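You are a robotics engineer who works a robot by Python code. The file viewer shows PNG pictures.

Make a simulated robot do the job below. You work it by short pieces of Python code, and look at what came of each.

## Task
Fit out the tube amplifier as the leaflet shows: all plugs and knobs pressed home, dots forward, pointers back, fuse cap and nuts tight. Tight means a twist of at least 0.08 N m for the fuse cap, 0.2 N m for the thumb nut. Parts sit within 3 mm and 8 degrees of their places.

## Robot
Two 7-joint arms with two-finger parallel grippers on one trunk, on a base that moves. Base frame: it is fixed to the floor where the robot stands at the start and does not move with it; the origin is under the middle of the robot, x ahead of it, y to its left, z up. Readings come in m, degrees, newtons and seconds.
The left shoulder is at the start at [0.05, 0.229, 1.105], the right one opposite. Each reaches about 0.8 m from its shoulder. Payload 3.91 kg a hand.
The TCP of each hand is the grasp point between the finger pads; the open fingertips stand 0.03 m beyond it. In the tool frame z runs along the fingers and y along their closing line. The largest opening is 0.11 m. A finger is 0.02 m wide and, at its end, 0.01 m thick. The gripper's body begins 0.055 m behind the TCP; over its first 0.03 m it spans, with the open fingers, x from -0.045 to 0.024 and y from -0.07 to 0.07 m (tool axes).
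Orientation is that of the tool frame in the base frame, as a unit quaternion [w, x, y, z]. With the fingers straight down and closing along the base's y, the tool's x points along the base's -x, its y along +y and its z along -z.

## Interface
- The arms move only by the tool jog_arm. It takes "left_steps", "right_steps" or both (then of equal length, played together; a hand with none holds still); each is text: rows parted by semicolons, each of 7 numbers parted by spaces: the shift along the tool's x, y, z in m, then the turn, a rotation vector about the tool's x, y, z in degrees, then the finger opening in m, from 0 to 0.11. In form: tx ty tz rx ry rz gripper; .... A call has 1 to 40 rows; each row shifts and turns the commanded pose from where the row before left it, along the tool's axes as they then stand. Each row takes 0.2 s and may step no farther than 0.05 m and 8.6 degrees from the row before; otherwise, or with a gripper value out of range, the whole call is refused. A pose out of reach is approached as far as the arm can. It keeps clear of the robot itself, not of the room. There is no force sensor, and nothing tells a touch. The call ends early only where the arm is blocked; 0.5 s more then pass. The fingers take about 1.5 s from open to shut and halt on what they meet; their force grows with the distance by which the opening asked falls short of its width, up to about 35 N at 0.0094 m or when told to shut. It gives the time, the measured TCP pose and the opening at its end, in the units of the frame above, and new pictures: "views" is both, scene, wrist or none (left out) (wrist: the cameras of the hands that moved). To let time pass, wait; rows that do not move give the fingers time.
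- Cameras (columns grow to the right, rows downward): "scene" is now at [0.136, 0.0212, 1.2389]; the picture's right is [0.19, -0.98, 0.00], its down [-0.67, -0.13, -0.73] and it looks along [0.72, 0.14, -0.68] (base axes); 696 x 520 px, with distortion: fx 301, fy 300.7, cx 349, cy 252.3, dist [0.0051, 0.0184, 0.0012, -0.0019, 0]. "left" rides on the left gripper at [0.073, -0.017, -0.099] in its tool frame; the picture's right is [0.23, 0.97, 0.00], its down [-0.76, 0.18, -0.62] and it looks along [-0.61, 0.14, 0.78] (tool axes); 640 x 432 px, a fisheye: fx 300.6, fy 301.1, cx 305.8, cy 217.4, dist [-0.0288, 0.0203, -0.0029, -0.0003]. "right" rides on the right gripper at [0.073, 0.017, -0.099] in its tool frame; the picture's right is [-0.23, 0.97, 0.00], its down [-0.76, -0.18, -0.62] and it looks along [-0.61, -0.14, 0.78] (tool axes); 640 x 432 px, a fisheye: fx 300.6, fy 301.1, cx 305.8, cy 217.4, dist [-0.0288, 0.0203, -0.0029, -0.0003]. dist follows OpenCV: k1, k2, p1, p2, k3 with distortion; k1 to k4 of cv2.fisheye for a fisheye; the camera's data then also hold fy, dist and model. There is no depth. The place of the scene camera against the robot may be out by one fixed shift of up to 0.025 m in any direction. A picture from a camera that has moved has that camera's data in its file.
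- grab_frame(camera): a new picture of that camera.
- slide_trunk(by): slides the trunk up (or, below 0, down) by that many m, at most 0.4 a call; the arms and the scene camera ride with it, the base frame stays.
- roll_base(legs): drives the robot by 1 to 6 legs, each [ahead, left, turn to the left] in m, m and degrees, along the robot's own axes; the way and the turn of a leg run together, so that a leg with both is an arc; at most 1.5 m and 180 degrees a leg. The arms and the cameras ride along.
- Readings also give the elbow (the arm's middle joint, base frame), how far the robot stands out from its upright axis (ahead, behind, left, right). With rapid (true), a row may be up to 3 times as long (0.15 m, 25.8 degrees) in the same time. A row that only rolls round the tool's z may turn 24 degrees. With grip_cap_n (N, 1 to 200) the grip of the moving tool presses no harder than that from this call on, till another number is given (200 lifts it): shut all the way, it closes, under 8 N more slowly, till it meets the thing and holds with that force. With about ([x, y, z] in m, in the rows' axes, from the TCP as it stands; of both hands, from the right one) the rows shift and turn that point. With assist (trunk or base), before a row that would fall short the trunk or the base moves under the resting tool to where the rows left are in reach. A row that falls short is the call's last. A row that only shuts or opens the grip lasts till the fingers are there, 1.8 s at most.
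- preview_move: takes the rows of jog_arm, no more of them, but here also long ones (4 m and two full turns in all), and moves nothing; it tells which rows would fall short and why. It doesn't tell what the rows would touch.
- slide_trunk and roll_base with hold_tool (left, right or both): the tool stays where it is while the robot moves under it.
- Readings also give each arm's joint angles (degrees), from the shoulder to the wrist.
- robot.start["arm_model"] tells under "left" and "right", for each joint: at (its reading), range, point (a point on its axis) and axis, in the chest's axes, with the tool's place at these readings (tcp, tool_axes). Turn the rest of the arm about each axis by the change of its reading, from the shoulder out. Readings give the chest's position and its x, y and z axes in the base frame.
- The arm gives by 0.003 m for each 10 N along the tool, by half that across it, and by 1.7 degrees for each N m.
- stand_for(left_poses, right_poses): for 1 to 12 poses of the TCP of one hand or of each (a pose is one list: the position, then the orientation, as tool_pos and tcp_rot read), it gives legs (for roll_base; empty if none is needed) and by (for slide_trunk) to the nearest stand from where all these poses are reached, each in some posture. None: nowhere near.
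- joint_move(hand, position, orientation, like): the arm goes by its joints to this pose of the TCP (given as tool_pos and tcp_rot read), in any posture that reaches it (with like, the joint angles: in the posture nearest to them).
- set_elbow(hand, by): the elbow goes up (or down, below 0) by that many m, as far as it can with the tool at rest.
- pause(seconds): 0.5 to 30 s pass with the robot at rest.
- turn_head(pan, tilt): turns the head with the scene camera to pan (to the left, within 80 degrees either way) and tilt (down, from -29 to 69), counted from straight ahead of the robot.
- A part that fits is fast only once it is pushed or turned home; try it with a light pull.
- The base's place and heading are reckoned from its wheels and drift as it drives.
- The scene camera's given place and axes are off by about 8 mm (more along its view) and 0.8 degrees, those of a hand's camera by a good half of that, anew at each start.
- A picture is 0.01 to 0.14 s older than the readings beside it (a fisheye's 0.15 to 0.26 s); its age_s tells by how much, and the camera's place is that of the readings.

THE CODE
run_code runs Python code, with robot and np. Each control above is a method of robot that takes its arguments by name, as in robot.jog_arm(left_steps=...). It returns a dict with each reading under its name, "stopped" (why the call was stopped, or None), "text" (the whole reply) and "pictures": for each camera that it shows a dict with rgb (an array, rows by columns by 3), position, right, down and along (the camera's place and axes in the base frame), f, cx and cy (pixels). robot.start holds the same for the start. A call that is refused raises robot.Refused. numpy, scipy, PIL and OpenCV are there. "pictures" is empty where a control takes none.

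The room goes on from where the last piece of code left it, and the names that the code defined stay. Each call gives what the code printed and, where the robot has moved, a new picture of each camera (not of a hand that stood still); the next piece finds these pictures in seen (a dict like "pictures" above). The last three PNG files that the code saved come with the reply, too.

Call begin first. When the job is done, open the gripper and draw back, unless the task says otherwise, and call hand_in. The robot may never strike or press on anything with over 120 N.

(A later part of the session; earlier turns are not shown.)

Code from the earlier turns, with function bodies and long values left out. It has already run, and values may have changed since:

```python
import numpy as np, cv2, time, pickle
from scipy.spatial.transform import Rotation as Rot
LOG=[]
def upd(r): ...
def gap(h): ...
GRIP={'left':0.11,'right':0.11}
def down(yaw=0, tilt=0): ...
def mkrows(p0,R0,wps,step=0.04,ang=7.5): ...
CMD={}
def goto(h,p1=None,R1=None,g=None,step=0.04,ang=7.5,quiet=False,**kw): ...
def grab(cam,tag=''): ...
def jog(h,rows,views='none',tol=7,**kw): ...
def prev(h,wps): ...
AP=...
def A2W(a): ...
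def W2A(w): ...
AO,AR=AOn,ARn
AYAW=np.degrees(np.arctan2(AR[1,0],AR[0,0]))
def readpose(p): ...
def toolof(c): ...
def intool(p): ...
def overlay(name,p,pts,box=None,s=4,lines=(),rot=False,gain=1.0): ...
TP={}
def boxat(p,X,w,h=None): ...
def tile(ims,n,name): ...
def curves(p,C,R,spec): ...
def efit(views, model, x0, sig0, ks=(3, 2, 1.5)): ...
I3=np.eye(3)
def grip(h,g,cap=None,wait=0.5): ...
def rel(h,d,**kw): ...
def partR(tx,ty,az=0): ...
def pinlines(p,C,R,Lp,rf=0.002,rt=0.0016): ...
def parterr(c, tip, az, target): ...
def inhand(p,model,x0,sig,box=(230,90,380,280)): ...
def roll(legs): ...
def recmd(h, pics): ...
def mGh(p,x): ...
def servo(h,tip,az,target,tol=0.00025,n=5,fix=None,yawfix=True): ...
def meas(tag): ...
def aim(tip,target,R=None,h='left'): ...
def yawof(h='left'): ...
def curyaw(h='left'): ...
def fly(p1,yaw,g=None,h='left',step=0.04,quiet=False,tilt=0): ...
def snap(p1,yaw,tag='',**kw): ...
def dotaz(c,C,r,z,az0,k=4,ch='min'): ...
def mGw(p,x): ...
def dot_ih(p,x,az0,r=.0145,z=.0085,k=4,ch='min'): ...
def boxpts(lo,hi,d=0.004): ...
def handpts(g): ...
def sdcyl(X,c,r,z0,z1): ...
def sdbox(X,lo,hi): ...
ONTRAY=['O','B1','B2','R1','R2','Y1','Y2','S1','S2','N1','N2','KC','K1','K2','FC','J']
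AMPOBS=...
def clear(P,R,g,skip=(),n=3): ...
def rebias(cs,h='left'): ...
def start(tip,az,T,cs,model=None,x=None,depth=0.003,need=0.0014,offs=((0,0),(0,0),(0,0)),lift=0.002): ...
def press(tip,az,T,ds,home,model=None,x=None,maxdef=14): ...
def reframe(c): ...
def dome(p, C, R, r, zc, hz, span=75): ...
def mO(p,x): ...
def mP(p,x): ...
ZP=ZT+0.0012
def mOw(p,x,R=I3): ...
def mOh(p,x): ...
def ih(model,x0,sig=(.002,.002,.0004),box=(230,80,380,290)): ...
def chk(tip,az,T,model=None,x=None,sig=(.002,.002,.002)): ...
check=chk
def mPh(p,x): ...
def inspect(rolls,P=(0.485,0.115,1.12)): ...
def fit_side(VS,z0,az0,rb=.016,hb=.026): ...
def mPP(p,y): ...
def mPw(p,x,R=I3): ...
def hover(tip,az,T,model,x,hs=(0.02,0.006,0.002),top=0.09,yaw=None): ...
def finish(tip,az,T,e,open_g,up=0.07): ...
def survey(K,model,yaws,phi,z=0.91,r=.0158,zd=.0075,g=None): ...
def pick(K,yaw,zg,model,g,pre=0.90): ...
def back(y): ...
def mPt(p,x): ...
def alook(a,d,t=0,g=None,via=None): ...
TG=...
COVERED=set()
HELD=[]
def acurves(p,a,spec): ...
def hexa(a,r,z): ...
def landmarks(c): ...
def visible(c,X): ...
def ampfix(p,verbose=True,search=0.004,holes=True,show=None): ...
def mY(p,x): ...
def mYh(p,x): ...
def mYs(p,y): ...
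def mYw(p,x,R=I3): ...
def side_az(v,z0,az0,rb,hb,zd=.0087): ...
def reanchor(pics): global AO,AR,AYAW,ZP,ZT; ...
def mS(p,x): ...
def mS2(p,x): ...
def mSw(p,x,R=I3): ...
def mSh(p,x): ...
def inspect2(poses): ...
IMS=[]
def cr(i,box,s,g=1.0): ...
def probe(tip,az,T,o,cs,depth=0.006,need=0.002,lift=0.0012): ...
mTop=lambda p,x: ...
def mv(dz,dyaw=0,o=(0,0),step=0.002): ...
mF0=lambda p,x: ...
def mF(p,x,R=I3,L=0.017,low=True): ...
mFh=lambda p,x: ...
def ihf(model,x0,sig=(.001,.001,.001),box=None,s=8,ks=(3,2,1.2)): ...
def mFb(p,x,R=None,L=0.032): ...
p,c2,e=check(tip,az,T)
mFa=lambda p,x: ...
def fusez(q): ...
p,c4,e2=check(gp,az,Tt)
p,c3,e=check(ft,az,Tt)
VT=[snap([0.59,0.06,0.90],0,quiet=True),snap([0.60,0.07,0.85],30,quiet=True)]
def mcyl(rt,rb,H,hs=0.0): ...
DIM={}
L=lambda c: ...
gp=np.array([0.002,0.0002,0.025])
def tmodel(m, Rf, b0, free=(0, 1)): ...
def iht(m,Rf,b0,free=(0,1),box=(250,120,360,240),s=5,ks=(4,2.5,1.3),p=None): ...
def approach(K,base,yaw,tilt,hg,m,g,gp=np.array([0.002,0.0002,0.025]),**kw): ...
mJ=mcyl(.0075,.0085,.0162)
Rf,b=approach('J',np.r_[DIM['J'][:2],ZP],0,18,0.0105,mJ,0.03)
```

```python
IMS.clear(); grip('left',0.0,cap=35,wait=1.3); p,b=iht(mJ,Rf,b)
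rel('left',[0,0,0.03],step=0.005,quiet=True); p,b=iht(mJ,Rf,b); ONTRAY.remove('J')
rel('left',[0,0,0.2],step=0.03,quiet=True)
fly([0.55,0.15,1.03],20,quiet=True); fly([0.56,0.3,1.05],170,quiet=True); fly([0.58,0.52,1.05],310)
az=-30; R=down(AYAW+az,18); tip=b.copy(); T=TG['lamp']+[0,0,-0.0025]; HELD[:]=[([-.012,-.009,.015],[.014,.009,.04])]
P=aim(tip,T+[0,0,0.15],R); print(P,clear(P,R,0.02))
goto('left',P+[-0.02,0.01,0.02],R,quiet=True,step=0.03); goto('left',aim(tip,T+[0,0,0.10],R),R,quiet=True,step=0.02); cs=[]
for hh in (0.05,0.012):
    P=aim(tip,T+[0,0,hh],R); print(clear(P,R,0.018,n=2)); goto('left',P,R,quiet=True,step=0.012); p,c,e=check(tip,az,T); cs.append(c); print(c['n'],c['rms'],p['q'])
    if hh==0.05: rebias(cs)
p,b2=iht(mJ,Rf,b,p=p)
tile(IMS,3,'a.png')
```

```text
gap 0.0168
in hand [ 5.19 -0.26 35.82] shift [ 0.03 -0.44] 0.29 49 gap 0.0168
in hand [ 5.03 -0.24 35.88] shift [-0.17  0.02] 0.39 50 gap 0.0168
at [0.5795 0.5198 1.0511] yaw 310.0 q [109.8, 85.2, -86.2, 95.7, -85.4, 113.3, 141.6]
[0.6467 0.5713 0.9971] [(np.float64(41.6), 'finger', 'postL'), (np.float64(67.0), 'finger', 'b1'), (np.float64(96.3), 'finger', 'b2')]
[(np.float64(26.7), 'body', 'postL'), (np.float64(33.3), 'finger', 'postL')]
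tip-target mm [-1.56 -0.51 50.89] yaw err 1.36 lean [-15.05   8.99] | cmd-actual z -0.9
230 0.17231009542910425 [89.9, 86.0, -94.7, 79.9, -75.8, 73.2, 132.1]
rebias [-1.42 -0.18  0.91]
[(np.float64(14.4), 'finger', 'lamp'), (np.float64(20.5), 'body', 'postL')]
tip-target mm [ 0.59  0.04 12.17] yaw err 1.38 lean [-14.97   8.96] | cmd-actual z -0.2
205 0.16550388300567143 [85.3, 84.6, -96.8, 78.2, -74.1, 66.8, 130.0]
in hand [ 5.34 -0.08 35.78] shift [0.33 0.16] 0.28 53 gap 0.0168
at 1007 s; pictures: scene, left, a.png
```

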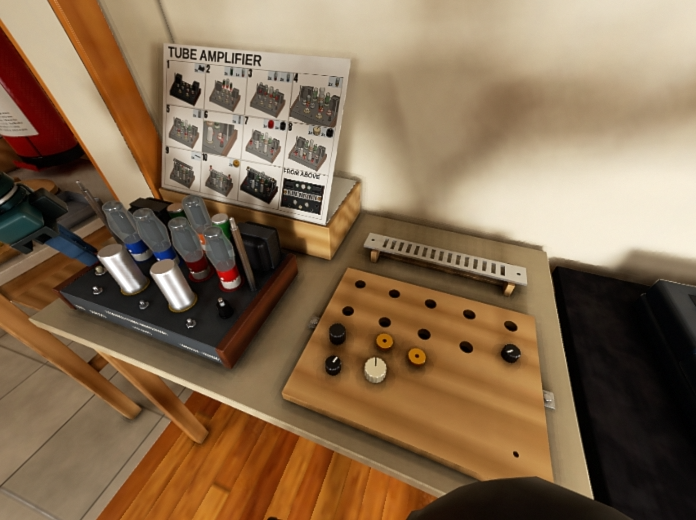

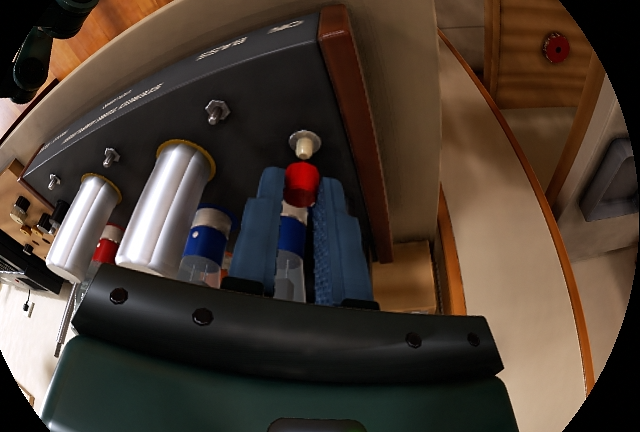

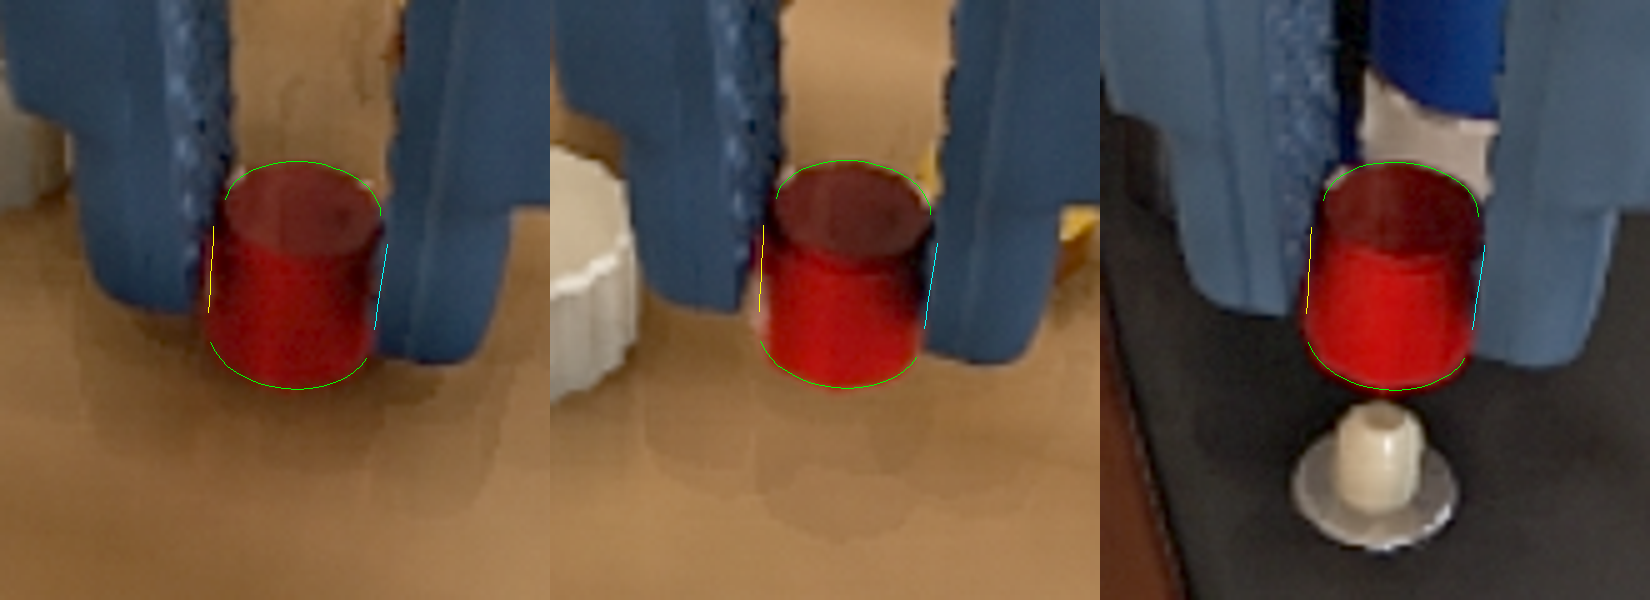

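```python
tip=np.array([0.0052,0.0,0.0358]); COVERED.add('lamp'); rebias(cs[1:]); cs2=[]
for hh in (0.003,0,-0.003,-0.006,-0.009,-0.011):
    goto('left',aim(tip,T+[0,0,hh],R),R,quiet=True,step=0.0015 if hh<0.002 else 0.004); p,c,e=check(tip,az,T); cs2.append(c)
    if e[2]-hh>0.002: break
tile([overlay(None,c,[],(265,120,345,220),4,rot=True,gain=1.6,lines=acurves(c,TG['lamp'],[('c',.00924,-.01414,-180,180)])) for c in cs2],6,'a.png')
```

```text
rebias [ 0.84 -0.02  0.2 ]
tip-target mm [-0.34 -0.65  3.  ] yaw err 1.38 lean [-14.98   8.96] | cmd-actual z -0.0
tip-target mm [-1.11 -0.96  0.68] yaw err 1.34 lean [-15.02   8.96] | cmd-actual z -0.7
tip-target mm [-0.15 -0.16 -2.74] yaw err 1.36 lean [-14.98   8.93] | cmd-actual z -0.3
tip-target mm [-0.75  0.12 -5.1 ] yaw err 1.40 lean [-14.99   8.95] | cmd-actual z -0.9
tip-target mm [-1.35  0.09 -8.49] yaw err 1.40 lean [-15.    8.9] | cmd-actual z -0.5
tip-target mm [ -0.91  -0.06 -11.16] yaw err 1.39 lean [-15.01   8.96] | cmd-actual z 0.1
at 1014 s; pictures: scene, left, a.png
```

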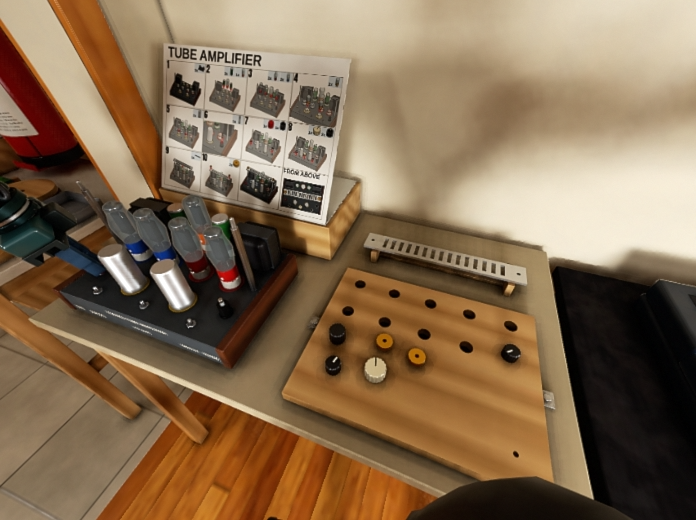

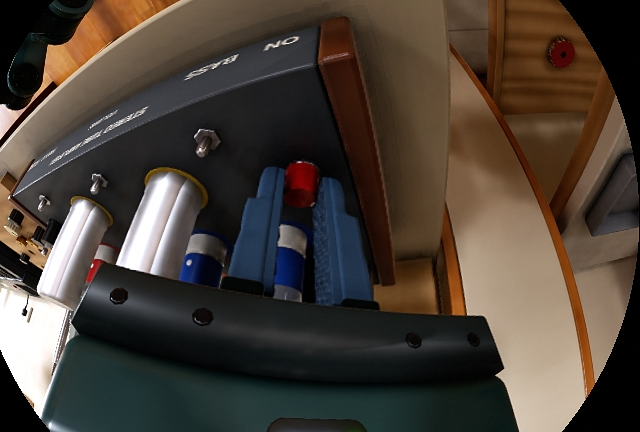

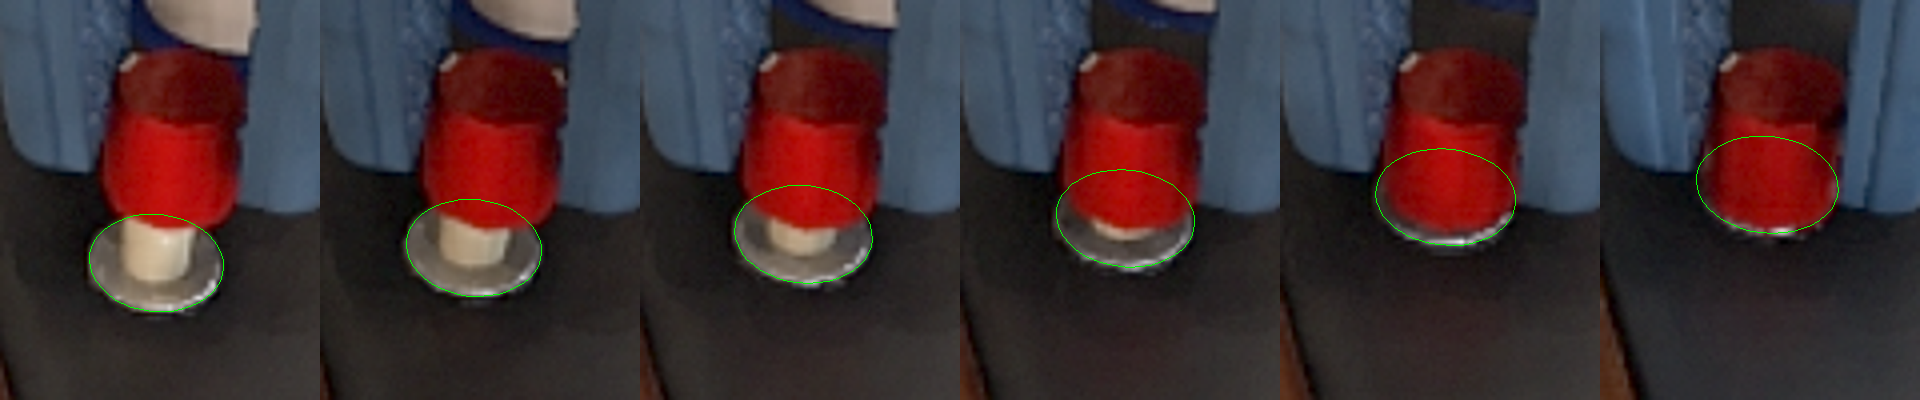

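```python
cs2=[]
for hh in (-0.0125,-0.014,-0.016,-0.018):
    goto('left',aim(tip,T+[0.0003,0,hh],R),R,quiet=True,step=0.001,tol=14); p,c,e=check(tip,az,T); cs2.append(c)
z=e[2]; o=np.r_[e[:2]+[0.0005,0],0]
for dz in (0,0.0018):
    goto('left',aim(tip,T+o+[0,0,z+dz],R),R,quiet=True,step=0.002,tol=14); p,c,e2=check(tip,az,T); cs2.append(c); print('moved %.2f'%((e2[2]-z)*1000))
tile([overlay(None,c,[],(265,130,345,220),4,rot=True,gain=1.6,lines=acurves(c,TG['lamp'],[('c',.00924,-.01414,-180,180)])) for c in cs2],6,'a.png')
```

```text
tip-target mm [ -0.8   -0.15 -11.31] yaw err 1.40 lean [-15.1    9.01] | cmd-actual z -1.2
tip-target mm [ -0.64  -0.25 -11.4 ] yaw err 1.41 lean [-15.16   8.89] | cmd-actual z -2.6
tip-target mm [ -0.5    0.   -11.31] yaw err 1.33 lean [-15.24   8.91] | cmd-actual z -4.7
tip-target mm [ -0.49  -0.06 -11.5 ] yaw err 1.42 lean [-15.37   8.98] | cmd-actual z -6.5
tip-target mm [ -0.43   0.69 -11.04] yaw err 1.24 lean [-15.03   8.86] | cmd-actual z -0.5
moved 0.45
tip-target mm [ -0.49   0.61 -10.98] yaw err 1.25 lean [-14.98   8.88] | cmd-actual z 1.2
moved 0.52
at 1021 s; pictures: scene, a.png
```

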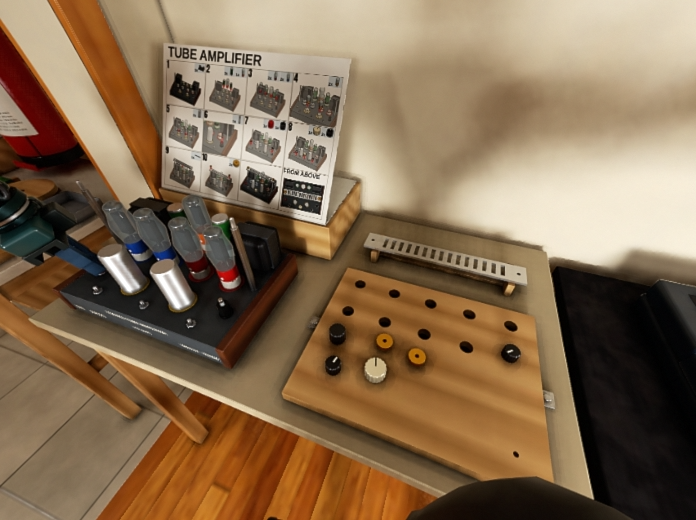

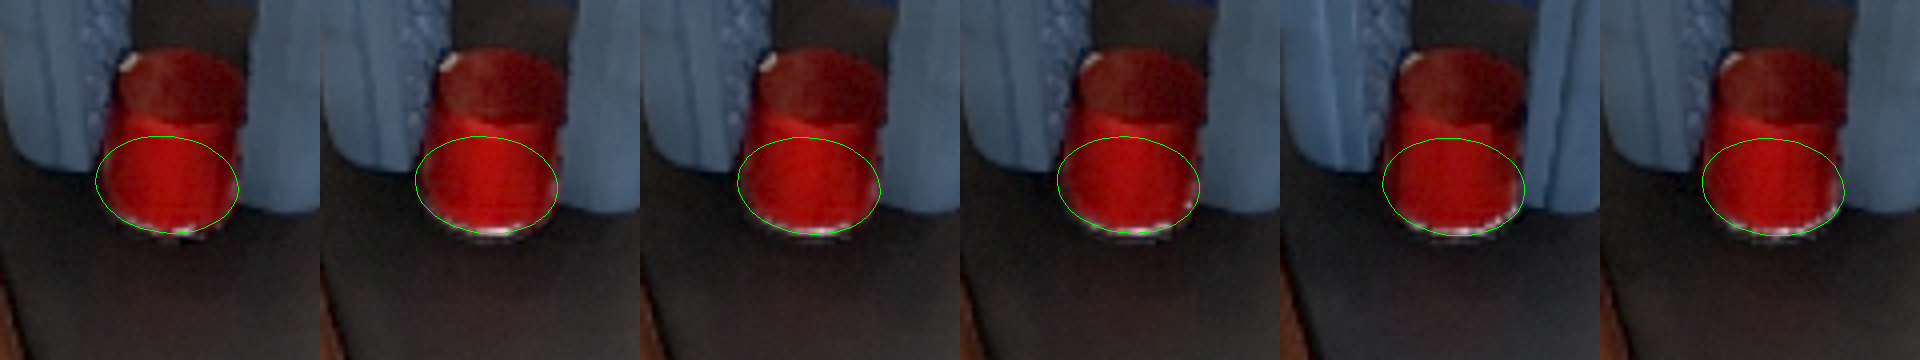

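```python
z=e2[2]; o=np.r_[e2[:2],0]
goto('left',aim(tip,T+o+[0,0,z+0.0019],R),R,quiet=True,step=0.002,tol=14); p,c,e3=check(tip,az,T); print('moved %.2f'%((e3[2]-z)*1000))
```

```text
tip-target mm [ -0.43   0.55 -11.08] yaw err 1.27 lean [-14.99   8.91] | cmd-actual z 2.0
moved -0.10
at 1022 s; pictures: scene
```

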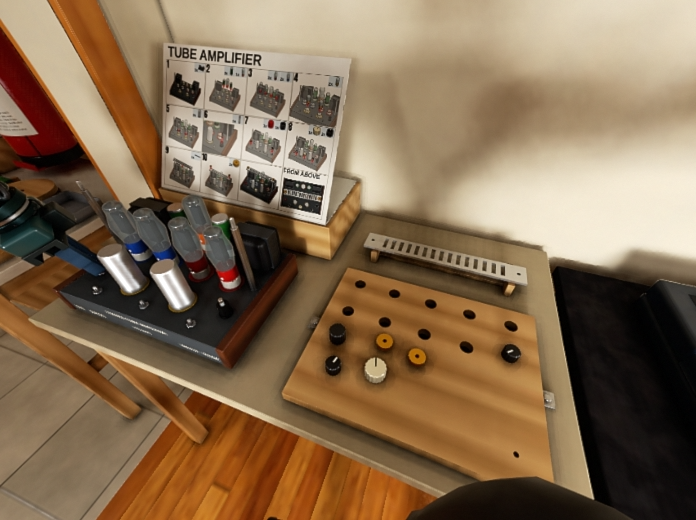

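```python
goto('left',aim(tip,T+o+[0,0,z-0.0005],R),R,quiet=True,step=0.002,tol=14)
grip('left',0.027,wait=1.0); HELD.clear(); rel('left',[0,0,0.03],step=0.008,quiet=True); p,c,e=check(tip,az,T)
xj,inf=efit([c],lambda p,x:mJ(p,A2W([TG['lamp'][0],TG['lamp'][1],x[0]]),AR),[-0.014],[.002]); print('jewel base z',xj*1000)
overlay('a.png',c,[],boxat(c,A2W(T),100),6,rot=True,gain=1.6,lines=mJ(c,A2W([TG['lamp'][0],TG['lamp'][1],-.014]),AR))
AMPOBS['lamp']=((-.06,.136),[(.0095,-.02,.003)])
rel('left',A2W([-0.02,0.012,0.08])-AO,step=0.02,quiet=True); rel('left',[-0.02,0,1.04-CMD['left'][0][2]],quiet=True)
goto('left',[0.58,0.52,1.05],down(310),quiet=True); fly([0.56,0.3,1.05],170,quiet=True); fly([0.56,0.13,1.03],20,g=0.04)
```

```text
gap 0.027
tip-target mm [-1.19  0.61 18.94] yaw err 1.28 lean [-15.06   8.86] | cmd-actual z -0.4
jewel base z [-13.4854]
at [0.5601 0.1296 1.0306] yaw 20.0 q [99.5, 36.9, -76.9, 119.6, -73.7, 102.5, -74.7]
at 1039 s; pictures: scene, left, a.png
```

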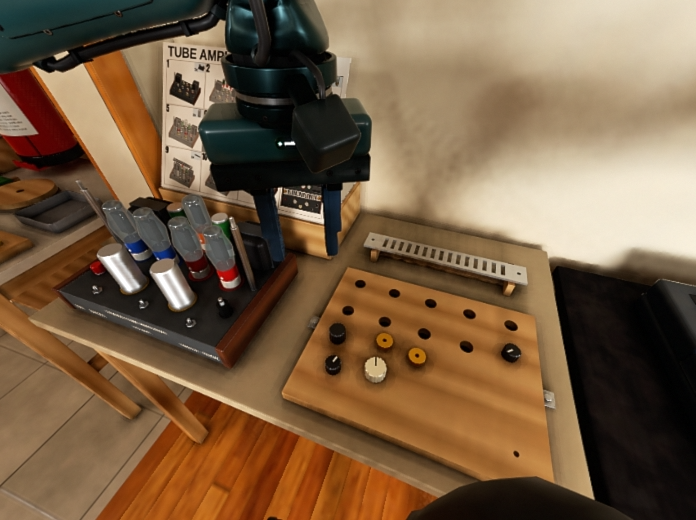

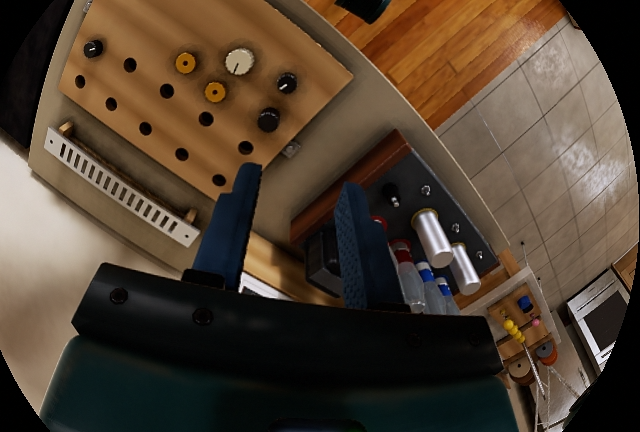

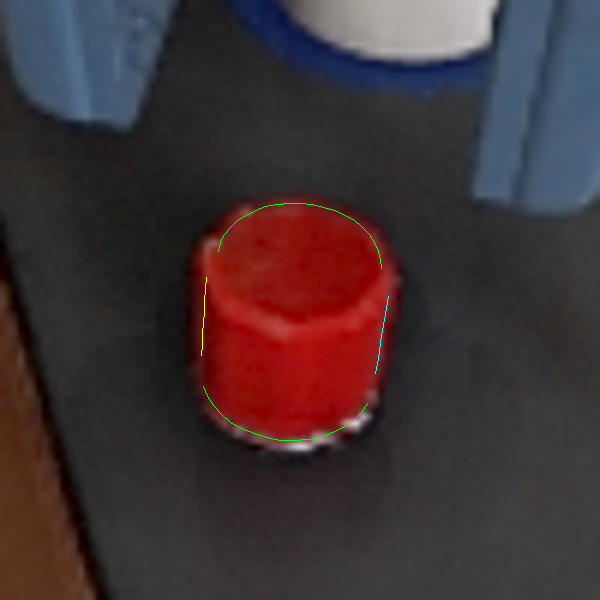

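```python
gpC=np.array([0.002,0.0002,0.023])
for t in (22,25,28):
    row=[]
    for d in range(-40,71,10):
        R=down(AYAW+d,t); P=A2W(TG['fuse']+[0,0,0.014])-R@gpC; cl=clear(P,R,0.036,skip=['fuseh'],n=3); cl=[q for q in cl if q[2]!='chassis'][0]; row.append('%d:%.0f%s'%(d,cl[0],cl[2]))
    print(t,row)
wp=[([0.55,0.2,1.0],down(20,25))]
for d in (50,25,0,-25):
    R=down(AYAW+d,25); wp.append((A2W(TG['fuse']+[0,0,0.014])-R@gpC,R))
prev('left',wp)
IMS.clear(); mFC=mcyl(.0123,.0131,.0238)
R=down(0,25); print(clear(np.r_[DIM['FC'][:2],ZP+.016]-R@gpC,R,0.04,skip=['FC']))
goto('left',[0.60,0.12,0.90],R,g=0.04,quiet=True,step=0.025)
Rf,b=approach('FC',np.r_[DIM['FC'][:2],ZP],0,25,0.016,mFC,0.04,gp=gpC)
tile(IMS,3,'a.png')
```

```text
22 ['-40:-1r2', '-30:5r2', '-20:10yR', '-10:15yR', '0:21yR', '10:26yR', '20:30yR', '30:26postR', '40:18postR', '50:9postR', '60:-0postR', '70:-4postR']
25 ['-40:-0r2', '-30:8yR', '-20:8yR', '-10:15yR', '0:21yR', '10:27yR', '20:30yR', '30:28postR', '40:23postR', '50:14postR', '60:4postR', '70:-4postR']
28 ['-40:3yR', '-30:5yR', '-20:8yR', '-10:14yR', '0:21yR', '10:28yR', '20:31yR', '30:28postR', '40:25postR', '50:19postR', '60:9postR', '70:-1postR']
every row is in reach
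[(np.float64(7.5), 'finger', 'tray'), (np.float64(23.8), 'finger', 'K1'), (np.float64(28.4), 'finger', 'KC')]
[(np.float64(7.5), 'finger', 'tray'), (np.float64(23.8), 'finger', 'K1'), (np.float64(28.4), 'finger', 'KC')]
in hand [ 6.53  1.91 39.29] shift [-2.78  1.71] 0.33 51 gap 0.0399
in hand [ 9.72 -0.37 37.73] shift [ 0.77 -0.57] 0.27 53 gap 0.0399
at 1045 s; pictures: scene, left, a.png
```

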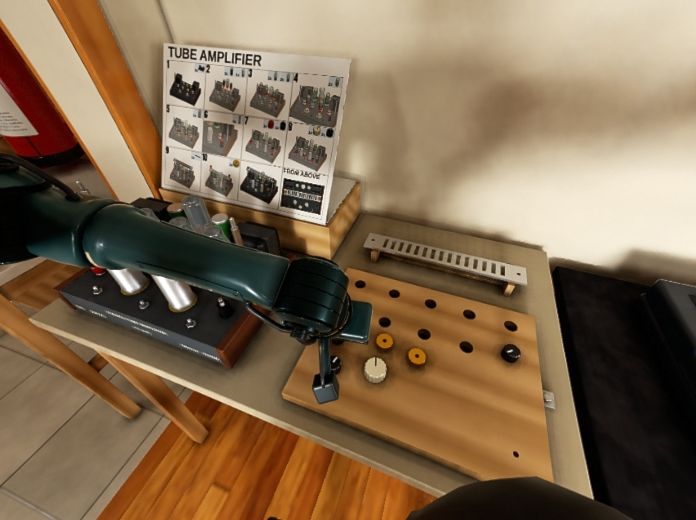

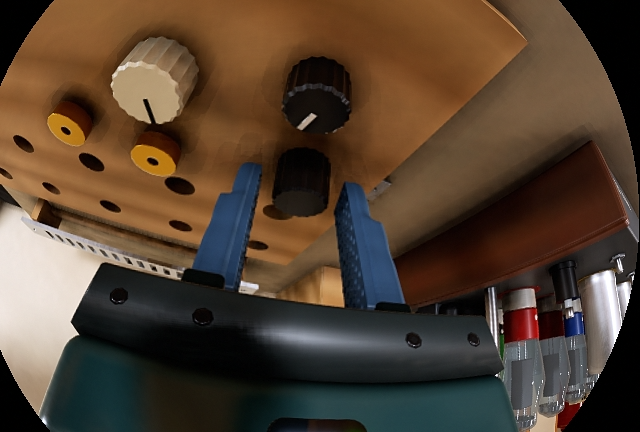

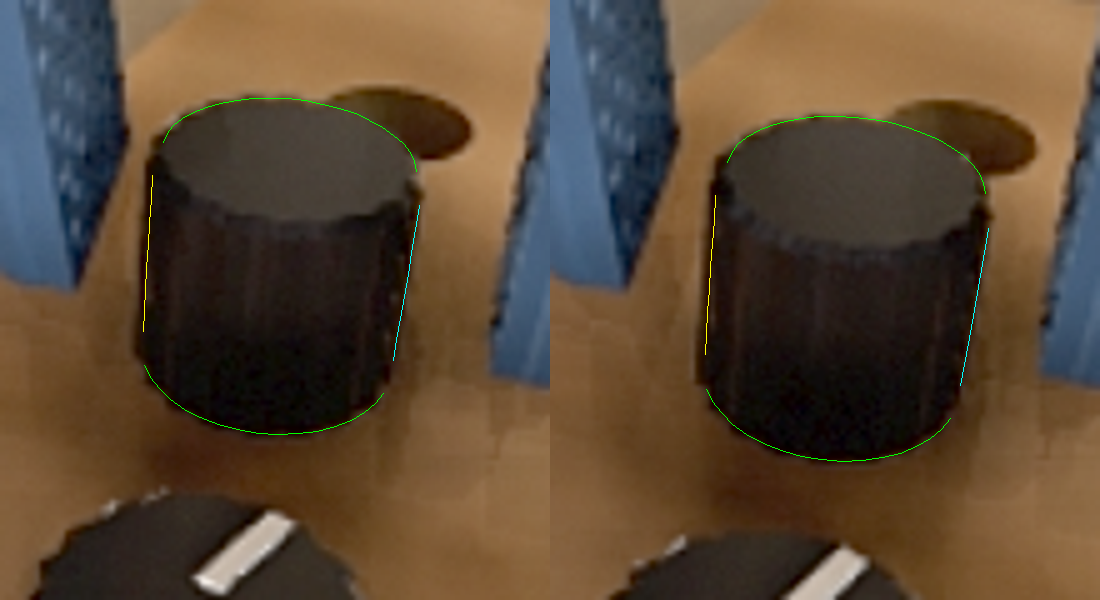

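```python
IMS.clear(); mFC=mcyl(.0125,.0134,.0238); grip('left',0.0,cap=35,wait=1.3); p,b=iht(mFC,Rf,b)
rel('left',[0,0,0.04],step=0.005,quiet=True); p,b=iht(mFC,Rf,b); ONTRAY.remove('FC')
rel('left',[-0.03,0,0.13],step=0.03,quiet=True)
az=45; R=down(AYAW+az,25); tip=b.copy(); T=TG['fuse']+[0,0,0.0078]; HELD[:]=[([-.014,-.0135,.008],[.023,.0135,.044])]
def safe(P,R,g,skip=(),m=4,n=8):
    p0,R0=CMD['left']; rv=Rot.from_matrix(R0.T@R).as_rotvec(); w=None
    for s in np.linspace(0,1,n+1)[1:]:
        cl=clear(p0+(P-p0)*s,R0@Rot.from_rotvec(rv*s).as_matrix(),g,skip=skip,n=1)[0]
        if w is None or cl[0]<w[0]: w=cl
    assert w[0]>m,w
    return w
cs=[]
for hh in (0.08,0.03,0.015):
    P=aim(tip,T+[-0.01*(hh>0.05),0,hh],R); print(safe(P,R,0.027)); goto('left',P,R,quiet=True,step=0.02 if hh>0.05 else 0.01)
    if hh<0.05: p,c,e=check(tip,az,T); cs.append(c); print(c['n'],c['rms'],p['q'])
rebias(cs)
tile(IMS+[overlay(None,c,[],(250,90,360,240),4,rot=True,gain=2.0,lines=acurves(c,TG['fuse'],[('c',.009,.00776,-180,180)]))],3,'a.png')
```

```text
gap 0.0257
in hand [ 9.58  0.12 37.8 ] shift [-0.16  0.49] 0.32 51 gap 0.0257
in hand [ 9.61  0.18 37.79] shift [0.03 0.06] 0.35 53 gap 0.0257
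(np.float64(37.0), 'finger', 'postR')
(np.float64(22.1), 'body', 'postR')
tip-target mm [-0.09 -0.6  28.99] yaw err -2.91 lean [-16.95 -17.08] | cmd-actual z 1.0
176 0.21549980564751253 [82.7, 64.5, -92.4, 133.8, -122.4, 92.6, -74.5]
(np.float64(14.1), 'finger', 'fuseh')
tip-target mm [ 0.73 -0.28 13.64] yaw err -2.95 lean [-16.98 -17.12] | cmd-actual z 1.3
106 0.19597322691115396 [80.8, 64.2, -93.6, 133.1, -125.0, 91.1, -73.9]
rebias [ 0.38 -0.51 -1.17]
at 1057 s; pictures: scene, left, a.png
```

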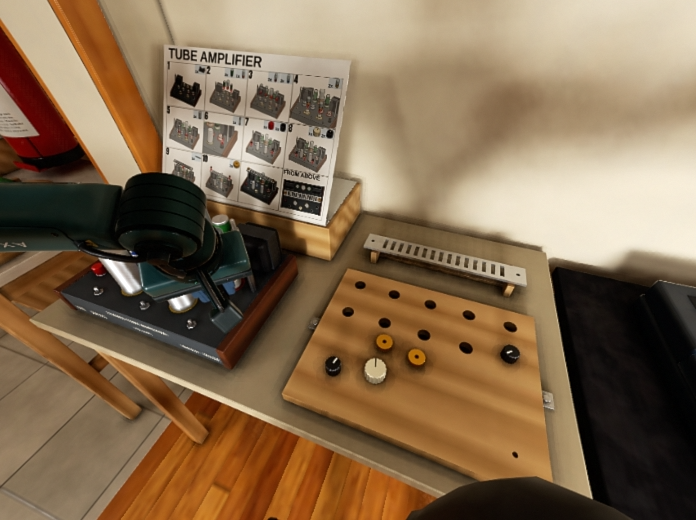

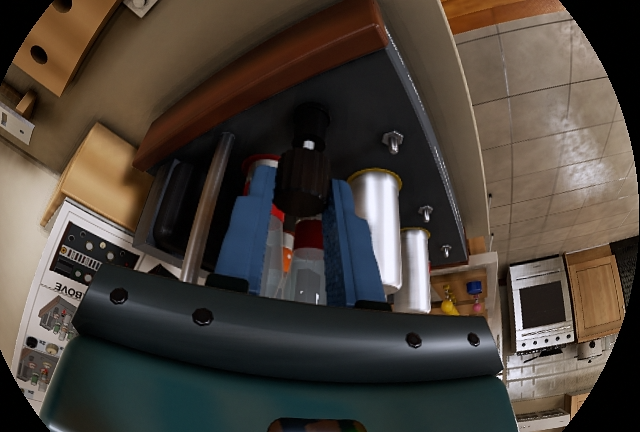

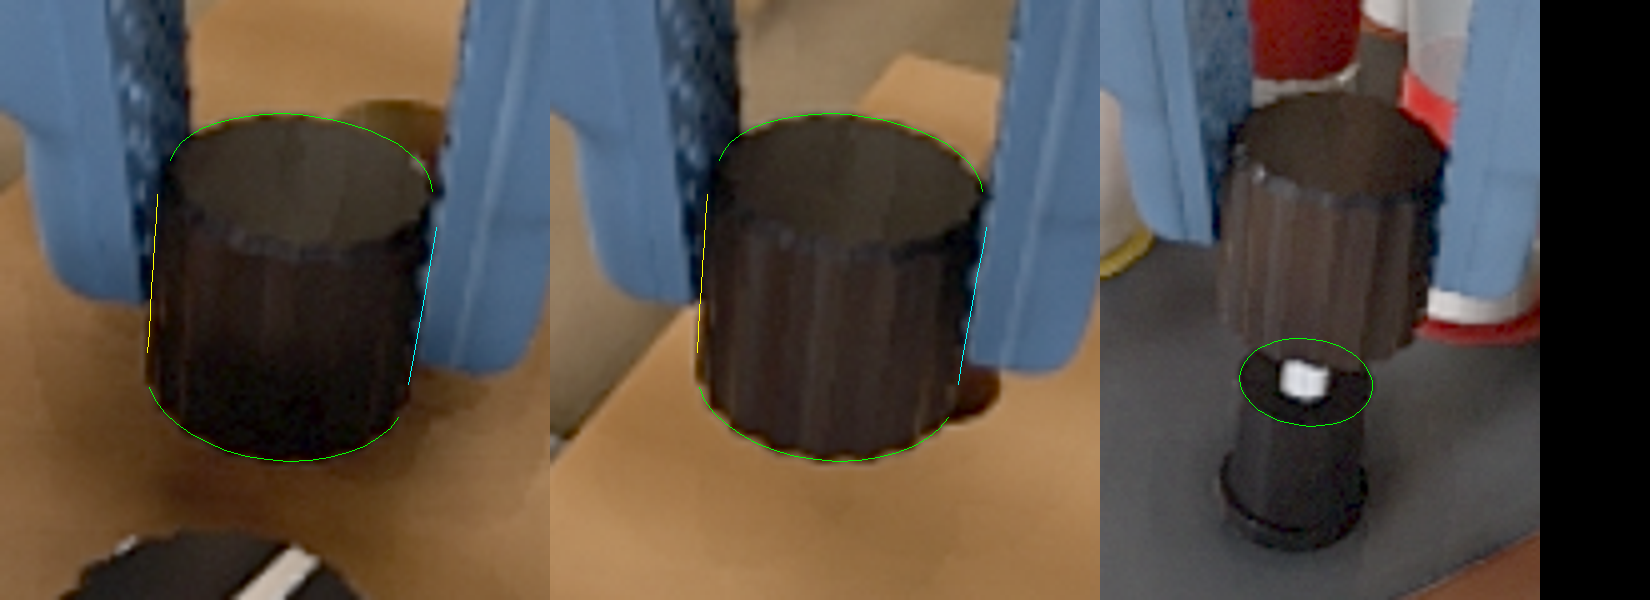

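```python
good=[ampfix(q,verbose=False) for q in LOG if q['cam']=='left' and q['tag']=='front'][-9:]
mfl=lambda p,x:acurves(p,TG['fuse'],[('c',x[0],x[1],-75,75)])
hid=HELD[:]; 
vv=[c2,c3,c4,cs[0]]
xfl,inf=efit(vv,mfl,[.011,-.016],[.001,.0001],ks=(3,2,1.2)); print(xfl*1000,inf)
mho=lambda p,x:acurves(p,TG['fuse'],[('s',x[0],-.009,x[0],0.0)])
xho,inf=efit(vv,mho,[.009],[.001],ks=(2,1.2)); print(xho*1000,inf)
tile([overlay(None,q,[],boxat(q,A2W(TG['fuse']),90),5,rot=True,gain=2.2,lines=mfl(q,xfl)+mho(q,xho)) for q in vv],4,'a.png')
```

```text
[ 10.7168 -16.0019] {'med': 0.17, 'n': 69, 'sd': array([0.0001, 0.0001])}
[9.0562] {'med': 0.23, 'n': 52, 'sd': array([0.0001])}
at 1057 s; pictures: a.png
```

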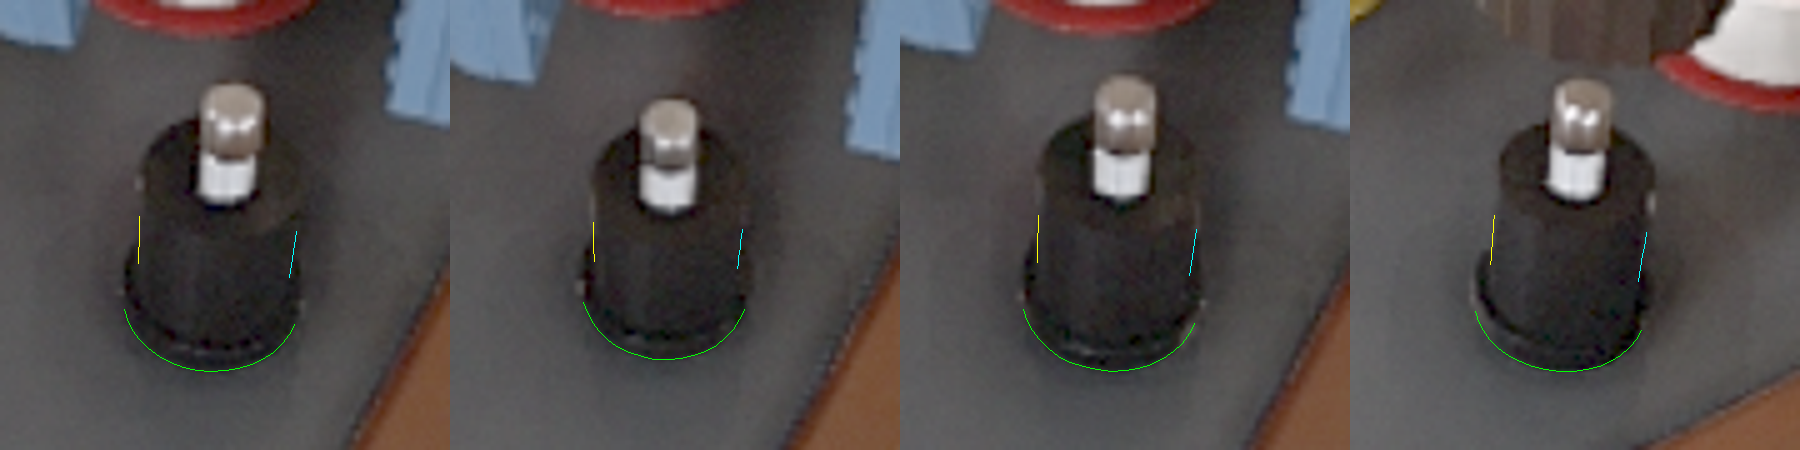

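```python
_lm0=landmarks
def landmarks(c):
    L=_lm0(c)+acurves(c,TG['fuse'],[('c',.01075,-.016,-75,0),('c',.01075,-.016,0,75),('s',.00905,-.011,.00905,-.005)])
    L+=acurves(c,np.r_[-.0634,.0525,0],[('c',.01605,.06595,-180,180)])+acurves(c,np.r_[-.0632,-.0524,0],[('c',.01605,.0659,-180,180)])
    return L
AMPOBS['yL']=(AP['yL'][:2],[(.0188,-.016,.063),(.016,0,.0655)]); AMPOBS['yR']=(AP['yR'][:2],[(.0188,-.016,.063),(.016,0,.0655)])
AMPOBS['fuseh']=((-.06,-.136),[(.009,-.02,.008),(.0035,0,.02)])
COVERED.add('fuse'); cs2=[]
for hh in (0.008,0.003,0.0,-0.002,-0.004):
    goto('left',aim(tip,T+[0,0,hh],R),R,quiet=True,step=0.002); p,c,e=check(tip,az,T); cs2.append(c); print(c['n'],round(c['rms'],2))
    if e[2]-hh>0.002: break
tile([overlay(None,c,[],(260,100,350,230),4,rot=True,gain=2.2,lines=mfl(c,xfl)) for c in cs2],5,'a.png')
```

```text
tip-target mm [-0.69 -0.08  8.87] yaw err -2.90 lean [-16.91 -17.07] | cmd-actual z -0.9
119 0.22
tip-target mm [-0.7  -0.12  3.63] yaw err -2.95 lean [-16.91 -17.1 ] | cmd-actual z -0.7
105 0.29
tip-target mm [-0.56  0.06  0.98] yaw err -2.90 lean [-16.86 -17.14] | cmd-actual z -1.0
100 0.2
tip-target mm [-0.63 -0.22 -0.24] yaw err -2.92 lean [-16.97 -17.11] | cmd-actual z -1.8
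99 0.2
tip-target mm [-0.5  -0.08 -0.4 ] yaw err -2.93 lean [-17.15 -17.26] | cmd-actual z -3.6
98 0.2
at 1063 s; pictures: scene, left, a.png
```

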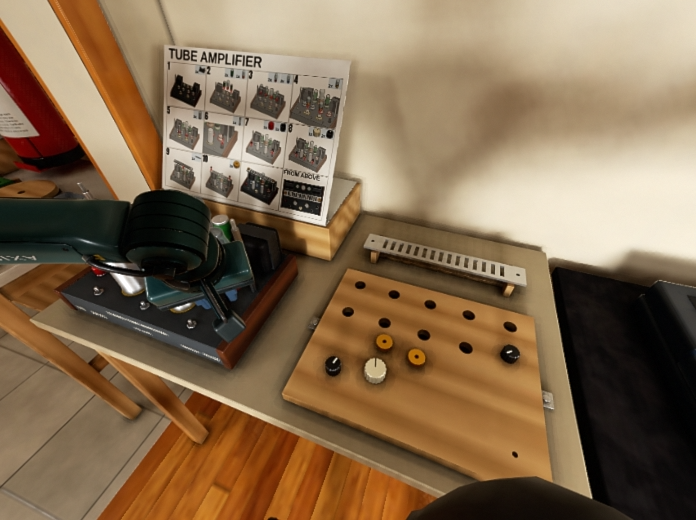

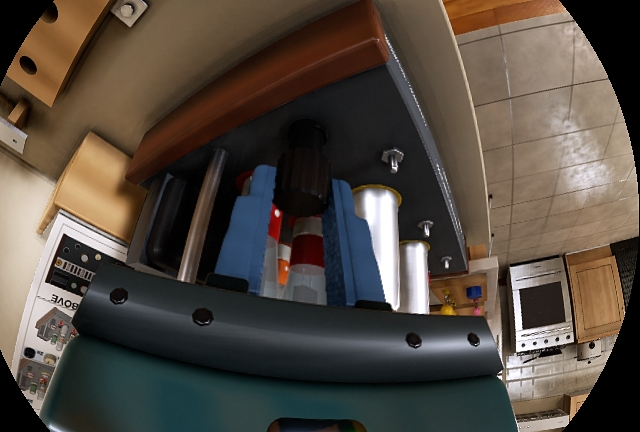

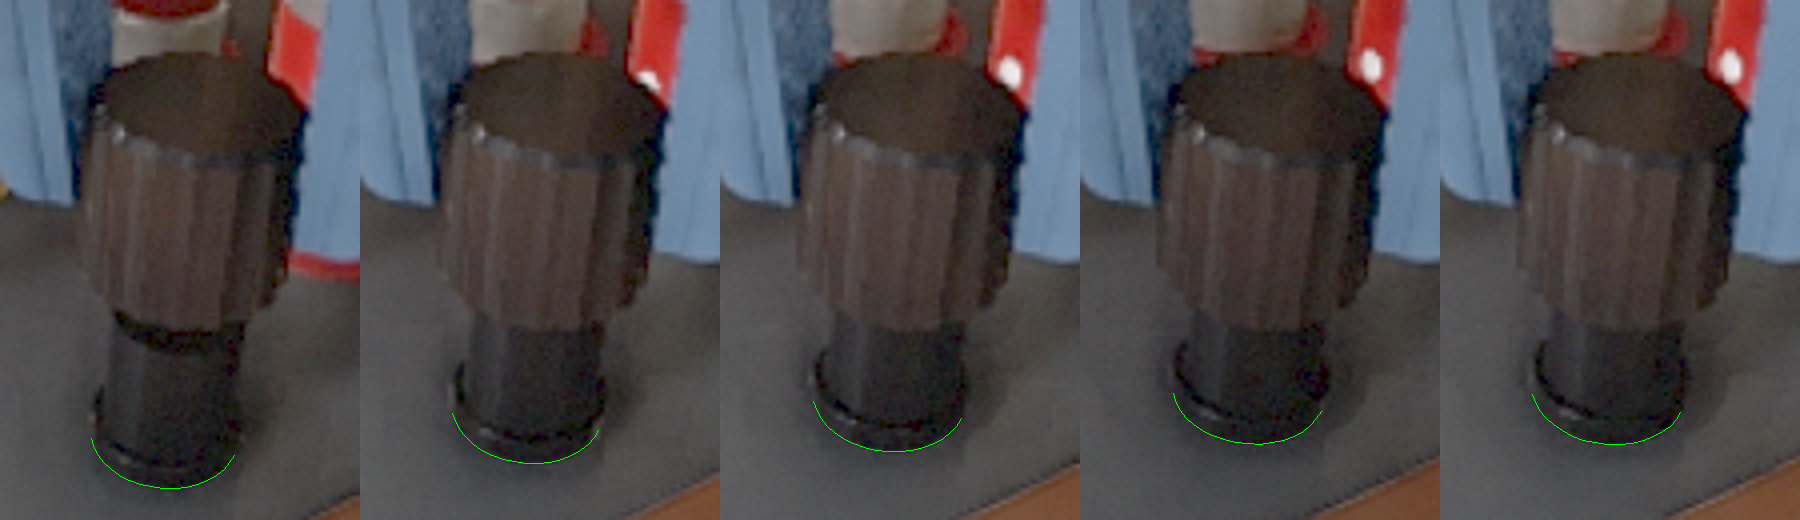

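```python
def probe2(tip,az,T,R,o,depth=0.003,need=0.0016,lift=0.0015):
    o=np.r_[o,0]/1000
    goto('left',aim(tip,T+o+[0,0,lift],R),R,step=0.002,quiet=True,tol=14); p,c,e0=check(tip,az,T); R0=toolof(c)[1]
    goto('left',aim(tip,T+o+[0,0,-depth],R),R,step=0.001,quiet=True,tol=14); p,c,e=check(tip,az,T); R1=toolof(c)[1]
    d=np.degrees(AR.T@(-R1[:,2]+R0[:,2]))[:2]; print('  => at',(e*1000).round(2),'dlean',d.round(2))
    if e[2]<-need: return True,e,c
    rel('left',[0,0,depth+lift],step=0.002,quiet=True,tol=14)
    return False,e,c
for o in [(0.95,0.45),(1.2,0.8),(0.7,0.7)]:
    ok,e,c=probe2(tip,az,T,R,o,depth=0.004)
    if ok: break
print(ok,o)
```

```text
tip-target mm [0.24 0.2  1.86] yaw err -2.76 lean [-16.89 -17.02] | cmd-actual z -0.4
tip-target mm [ 0.23 -0.1  -0.27] yaw err -2.93 lean [-17.18 -17.32] | cmd-actual z -3.7
  => at [ 0.23 -0.1  -0.27] dlean [-0.29 -0.3 ]
tip-target mm [-0.31  0.62  3.06] yaw err -2.88 lean [-16.95 -17.01] | cmd-actual z -1.6
tip-target mm [ 0.62  0.94 -3.24] yaw err -2.91 lean [-17.01 -16.95] | cmd-actual z -0.8
  => at [ 0.62  0.94 -3.24] dlean [-0.05  0.06]
True (1.2, 0.8)
at 1070 s; pictures: scene
```

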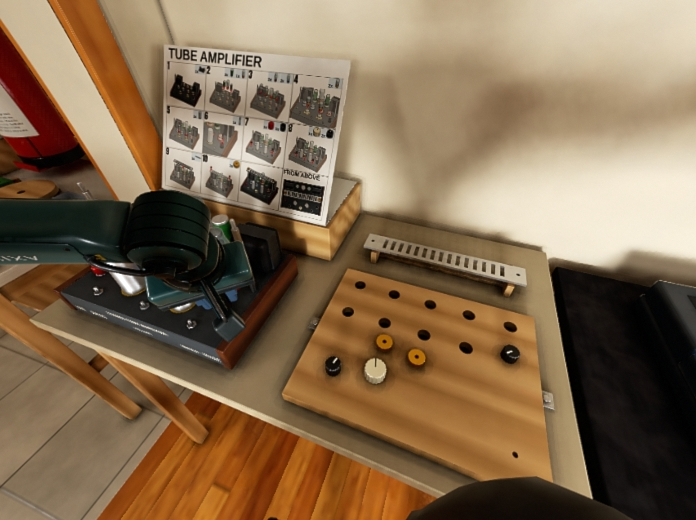

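```python
o=np.array([1.2,0.9,0])/1000; cs2=[]
for hh in (-0.006,-0.008,-0.010,-0.012,-0.014):
    goto('left',aim(tip,T+o+[0,0,hh],R),R,quiet=True,step=0.001); p,c,e=check(tip,az,T); cs2.append(c)
    if e[2]-hh>0.0022: break
tile([overlay(None,c,[],(260,100,350,230),4,rot=True,gain=2.2,lines=mfl(c,xfl)) for c in cs2],5,'a.png')
```

```text
tip-target mm [ 0.74  0.97 -3.26] yaw err -2.74 lean [-16.98 -16.93] | cmd-actual z -2.8
at 1072 s; pictures: scene, a.png
```

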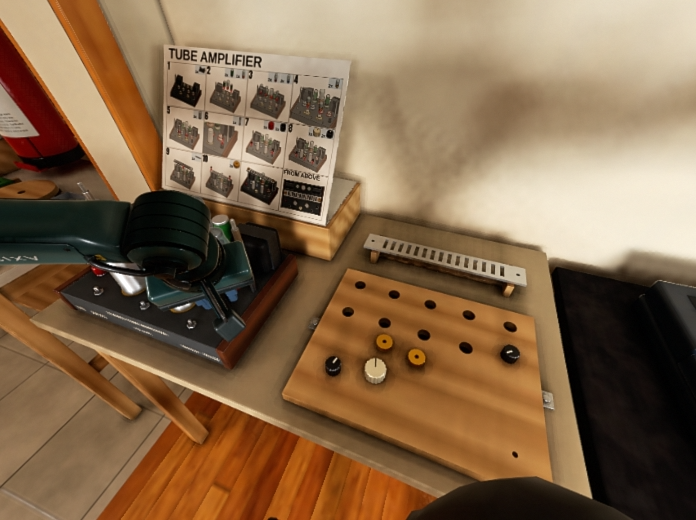

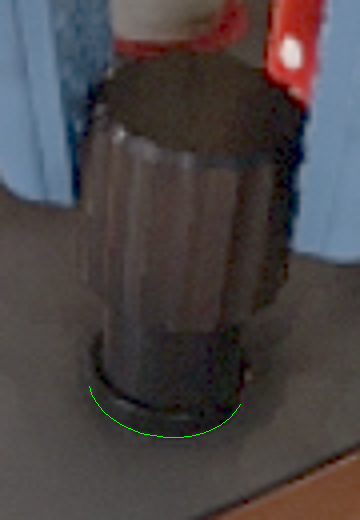

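```python
tipC=tip-R.T@AR@np.array([0.0007,0.00095,-0.0003]); print(tipC*1000)
CMD['left']=(CMD['left'][0]+AR@np.array([-0.00075,-0.0001,0.00085]),CMD['left'][1])
DEL=45.0; TILT=25
def orbit(tip,T,d0,d1,z0,z1,tilt,g=None,da=4.0,tol=14):
    n=max(1,int(np.ceil(abs(d1-d0)/da))); wps=[]; g=GRIP['left'] if g is None else g
    for s in np.linspace(0,1,n+1)[1:]:
        R=down(AYAW+d0+(d1-d0)*s,tilt); wps.append((aim(tip,T+[0,0,z0+(z1-z0)*s],R),R,g))
    jog('left',mkrows(*CMD['left'],wps,0.01),tol=tol)
def tw(tip,T,d,tilt,tag=''):
    upd(robot.pause(seconds=0.5)); p=grab('left'); c=ampfix(p,verbose=False); P,R=toolof(c); e=W2A(P+R@tip)-T
    r=np.degrees(AR.T@Rot.from_matrix(R@down(AYAW+d,tilt).T).as_rotvec()); r2=np.degrees(Rot.from_matrix(readpose(p)[1]@down(AYAW+d,tilt).T).as_rotvec())
    print(tag,'d %.0f'%d,'e',(e*1000).round(2),'rot',r.round(2),'read yaw %.2f'%r2[2],'push %.1f'%(1000*(P[2]-CMD['left'][0][2])),'gap',gap('left'),c['n'],'j7',p['q'][6]); return c,e,r
goto('left',aim(tipC,T+[0,0,-0.005],R),R,quiet=True,step=0.001,tol=14); c,e,r=tw(tipC,T,45,25); cs2=[c]
for d0,d1 in ((45,25),(25,5),(5,-18)):
    orbit(tipC,T,d0,d1,-0.005,-0.0052,25); c,e,r=tw(tipC,T,d1,25); cs2.append(c)
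tile([overlay(None,c,[],(260,100,350,230),5,rot=True,gain=2.2,lines=mfl(c,xfl)) for c in cs2],5,'a.png')
```

```text
[10.5365  0.0047 37.021 ]
 d 45 e [-0.03 -0.18 -2.7 ] rot [-0.26  0.04 -0.03] read yaw 0.03 push 2.3 gap 0.0257 100 j7 -73.4
 d 25 e [ 0.13 -0.05 -3.  ] rot [-0.4  -0.11  0.12] read yaw 0.14 push 2.2 gap 0.0257 137 j7 -94.5
 d 5 e [ 0.7   0.32 -3.84] rot [-0.22  0.03  0.1 ] read yaw 0.10 push 1.4 gap 0.0257 233 j7 -119.2
 d -18 e [ 0.46 -0.03 -3.69] rot [-0.25  0.09  0.01] read yaw 0.04 push 1.5 gap 0.0257 272 j7 -152.5
at 1078 s; pictures: scene, left, a.png
```

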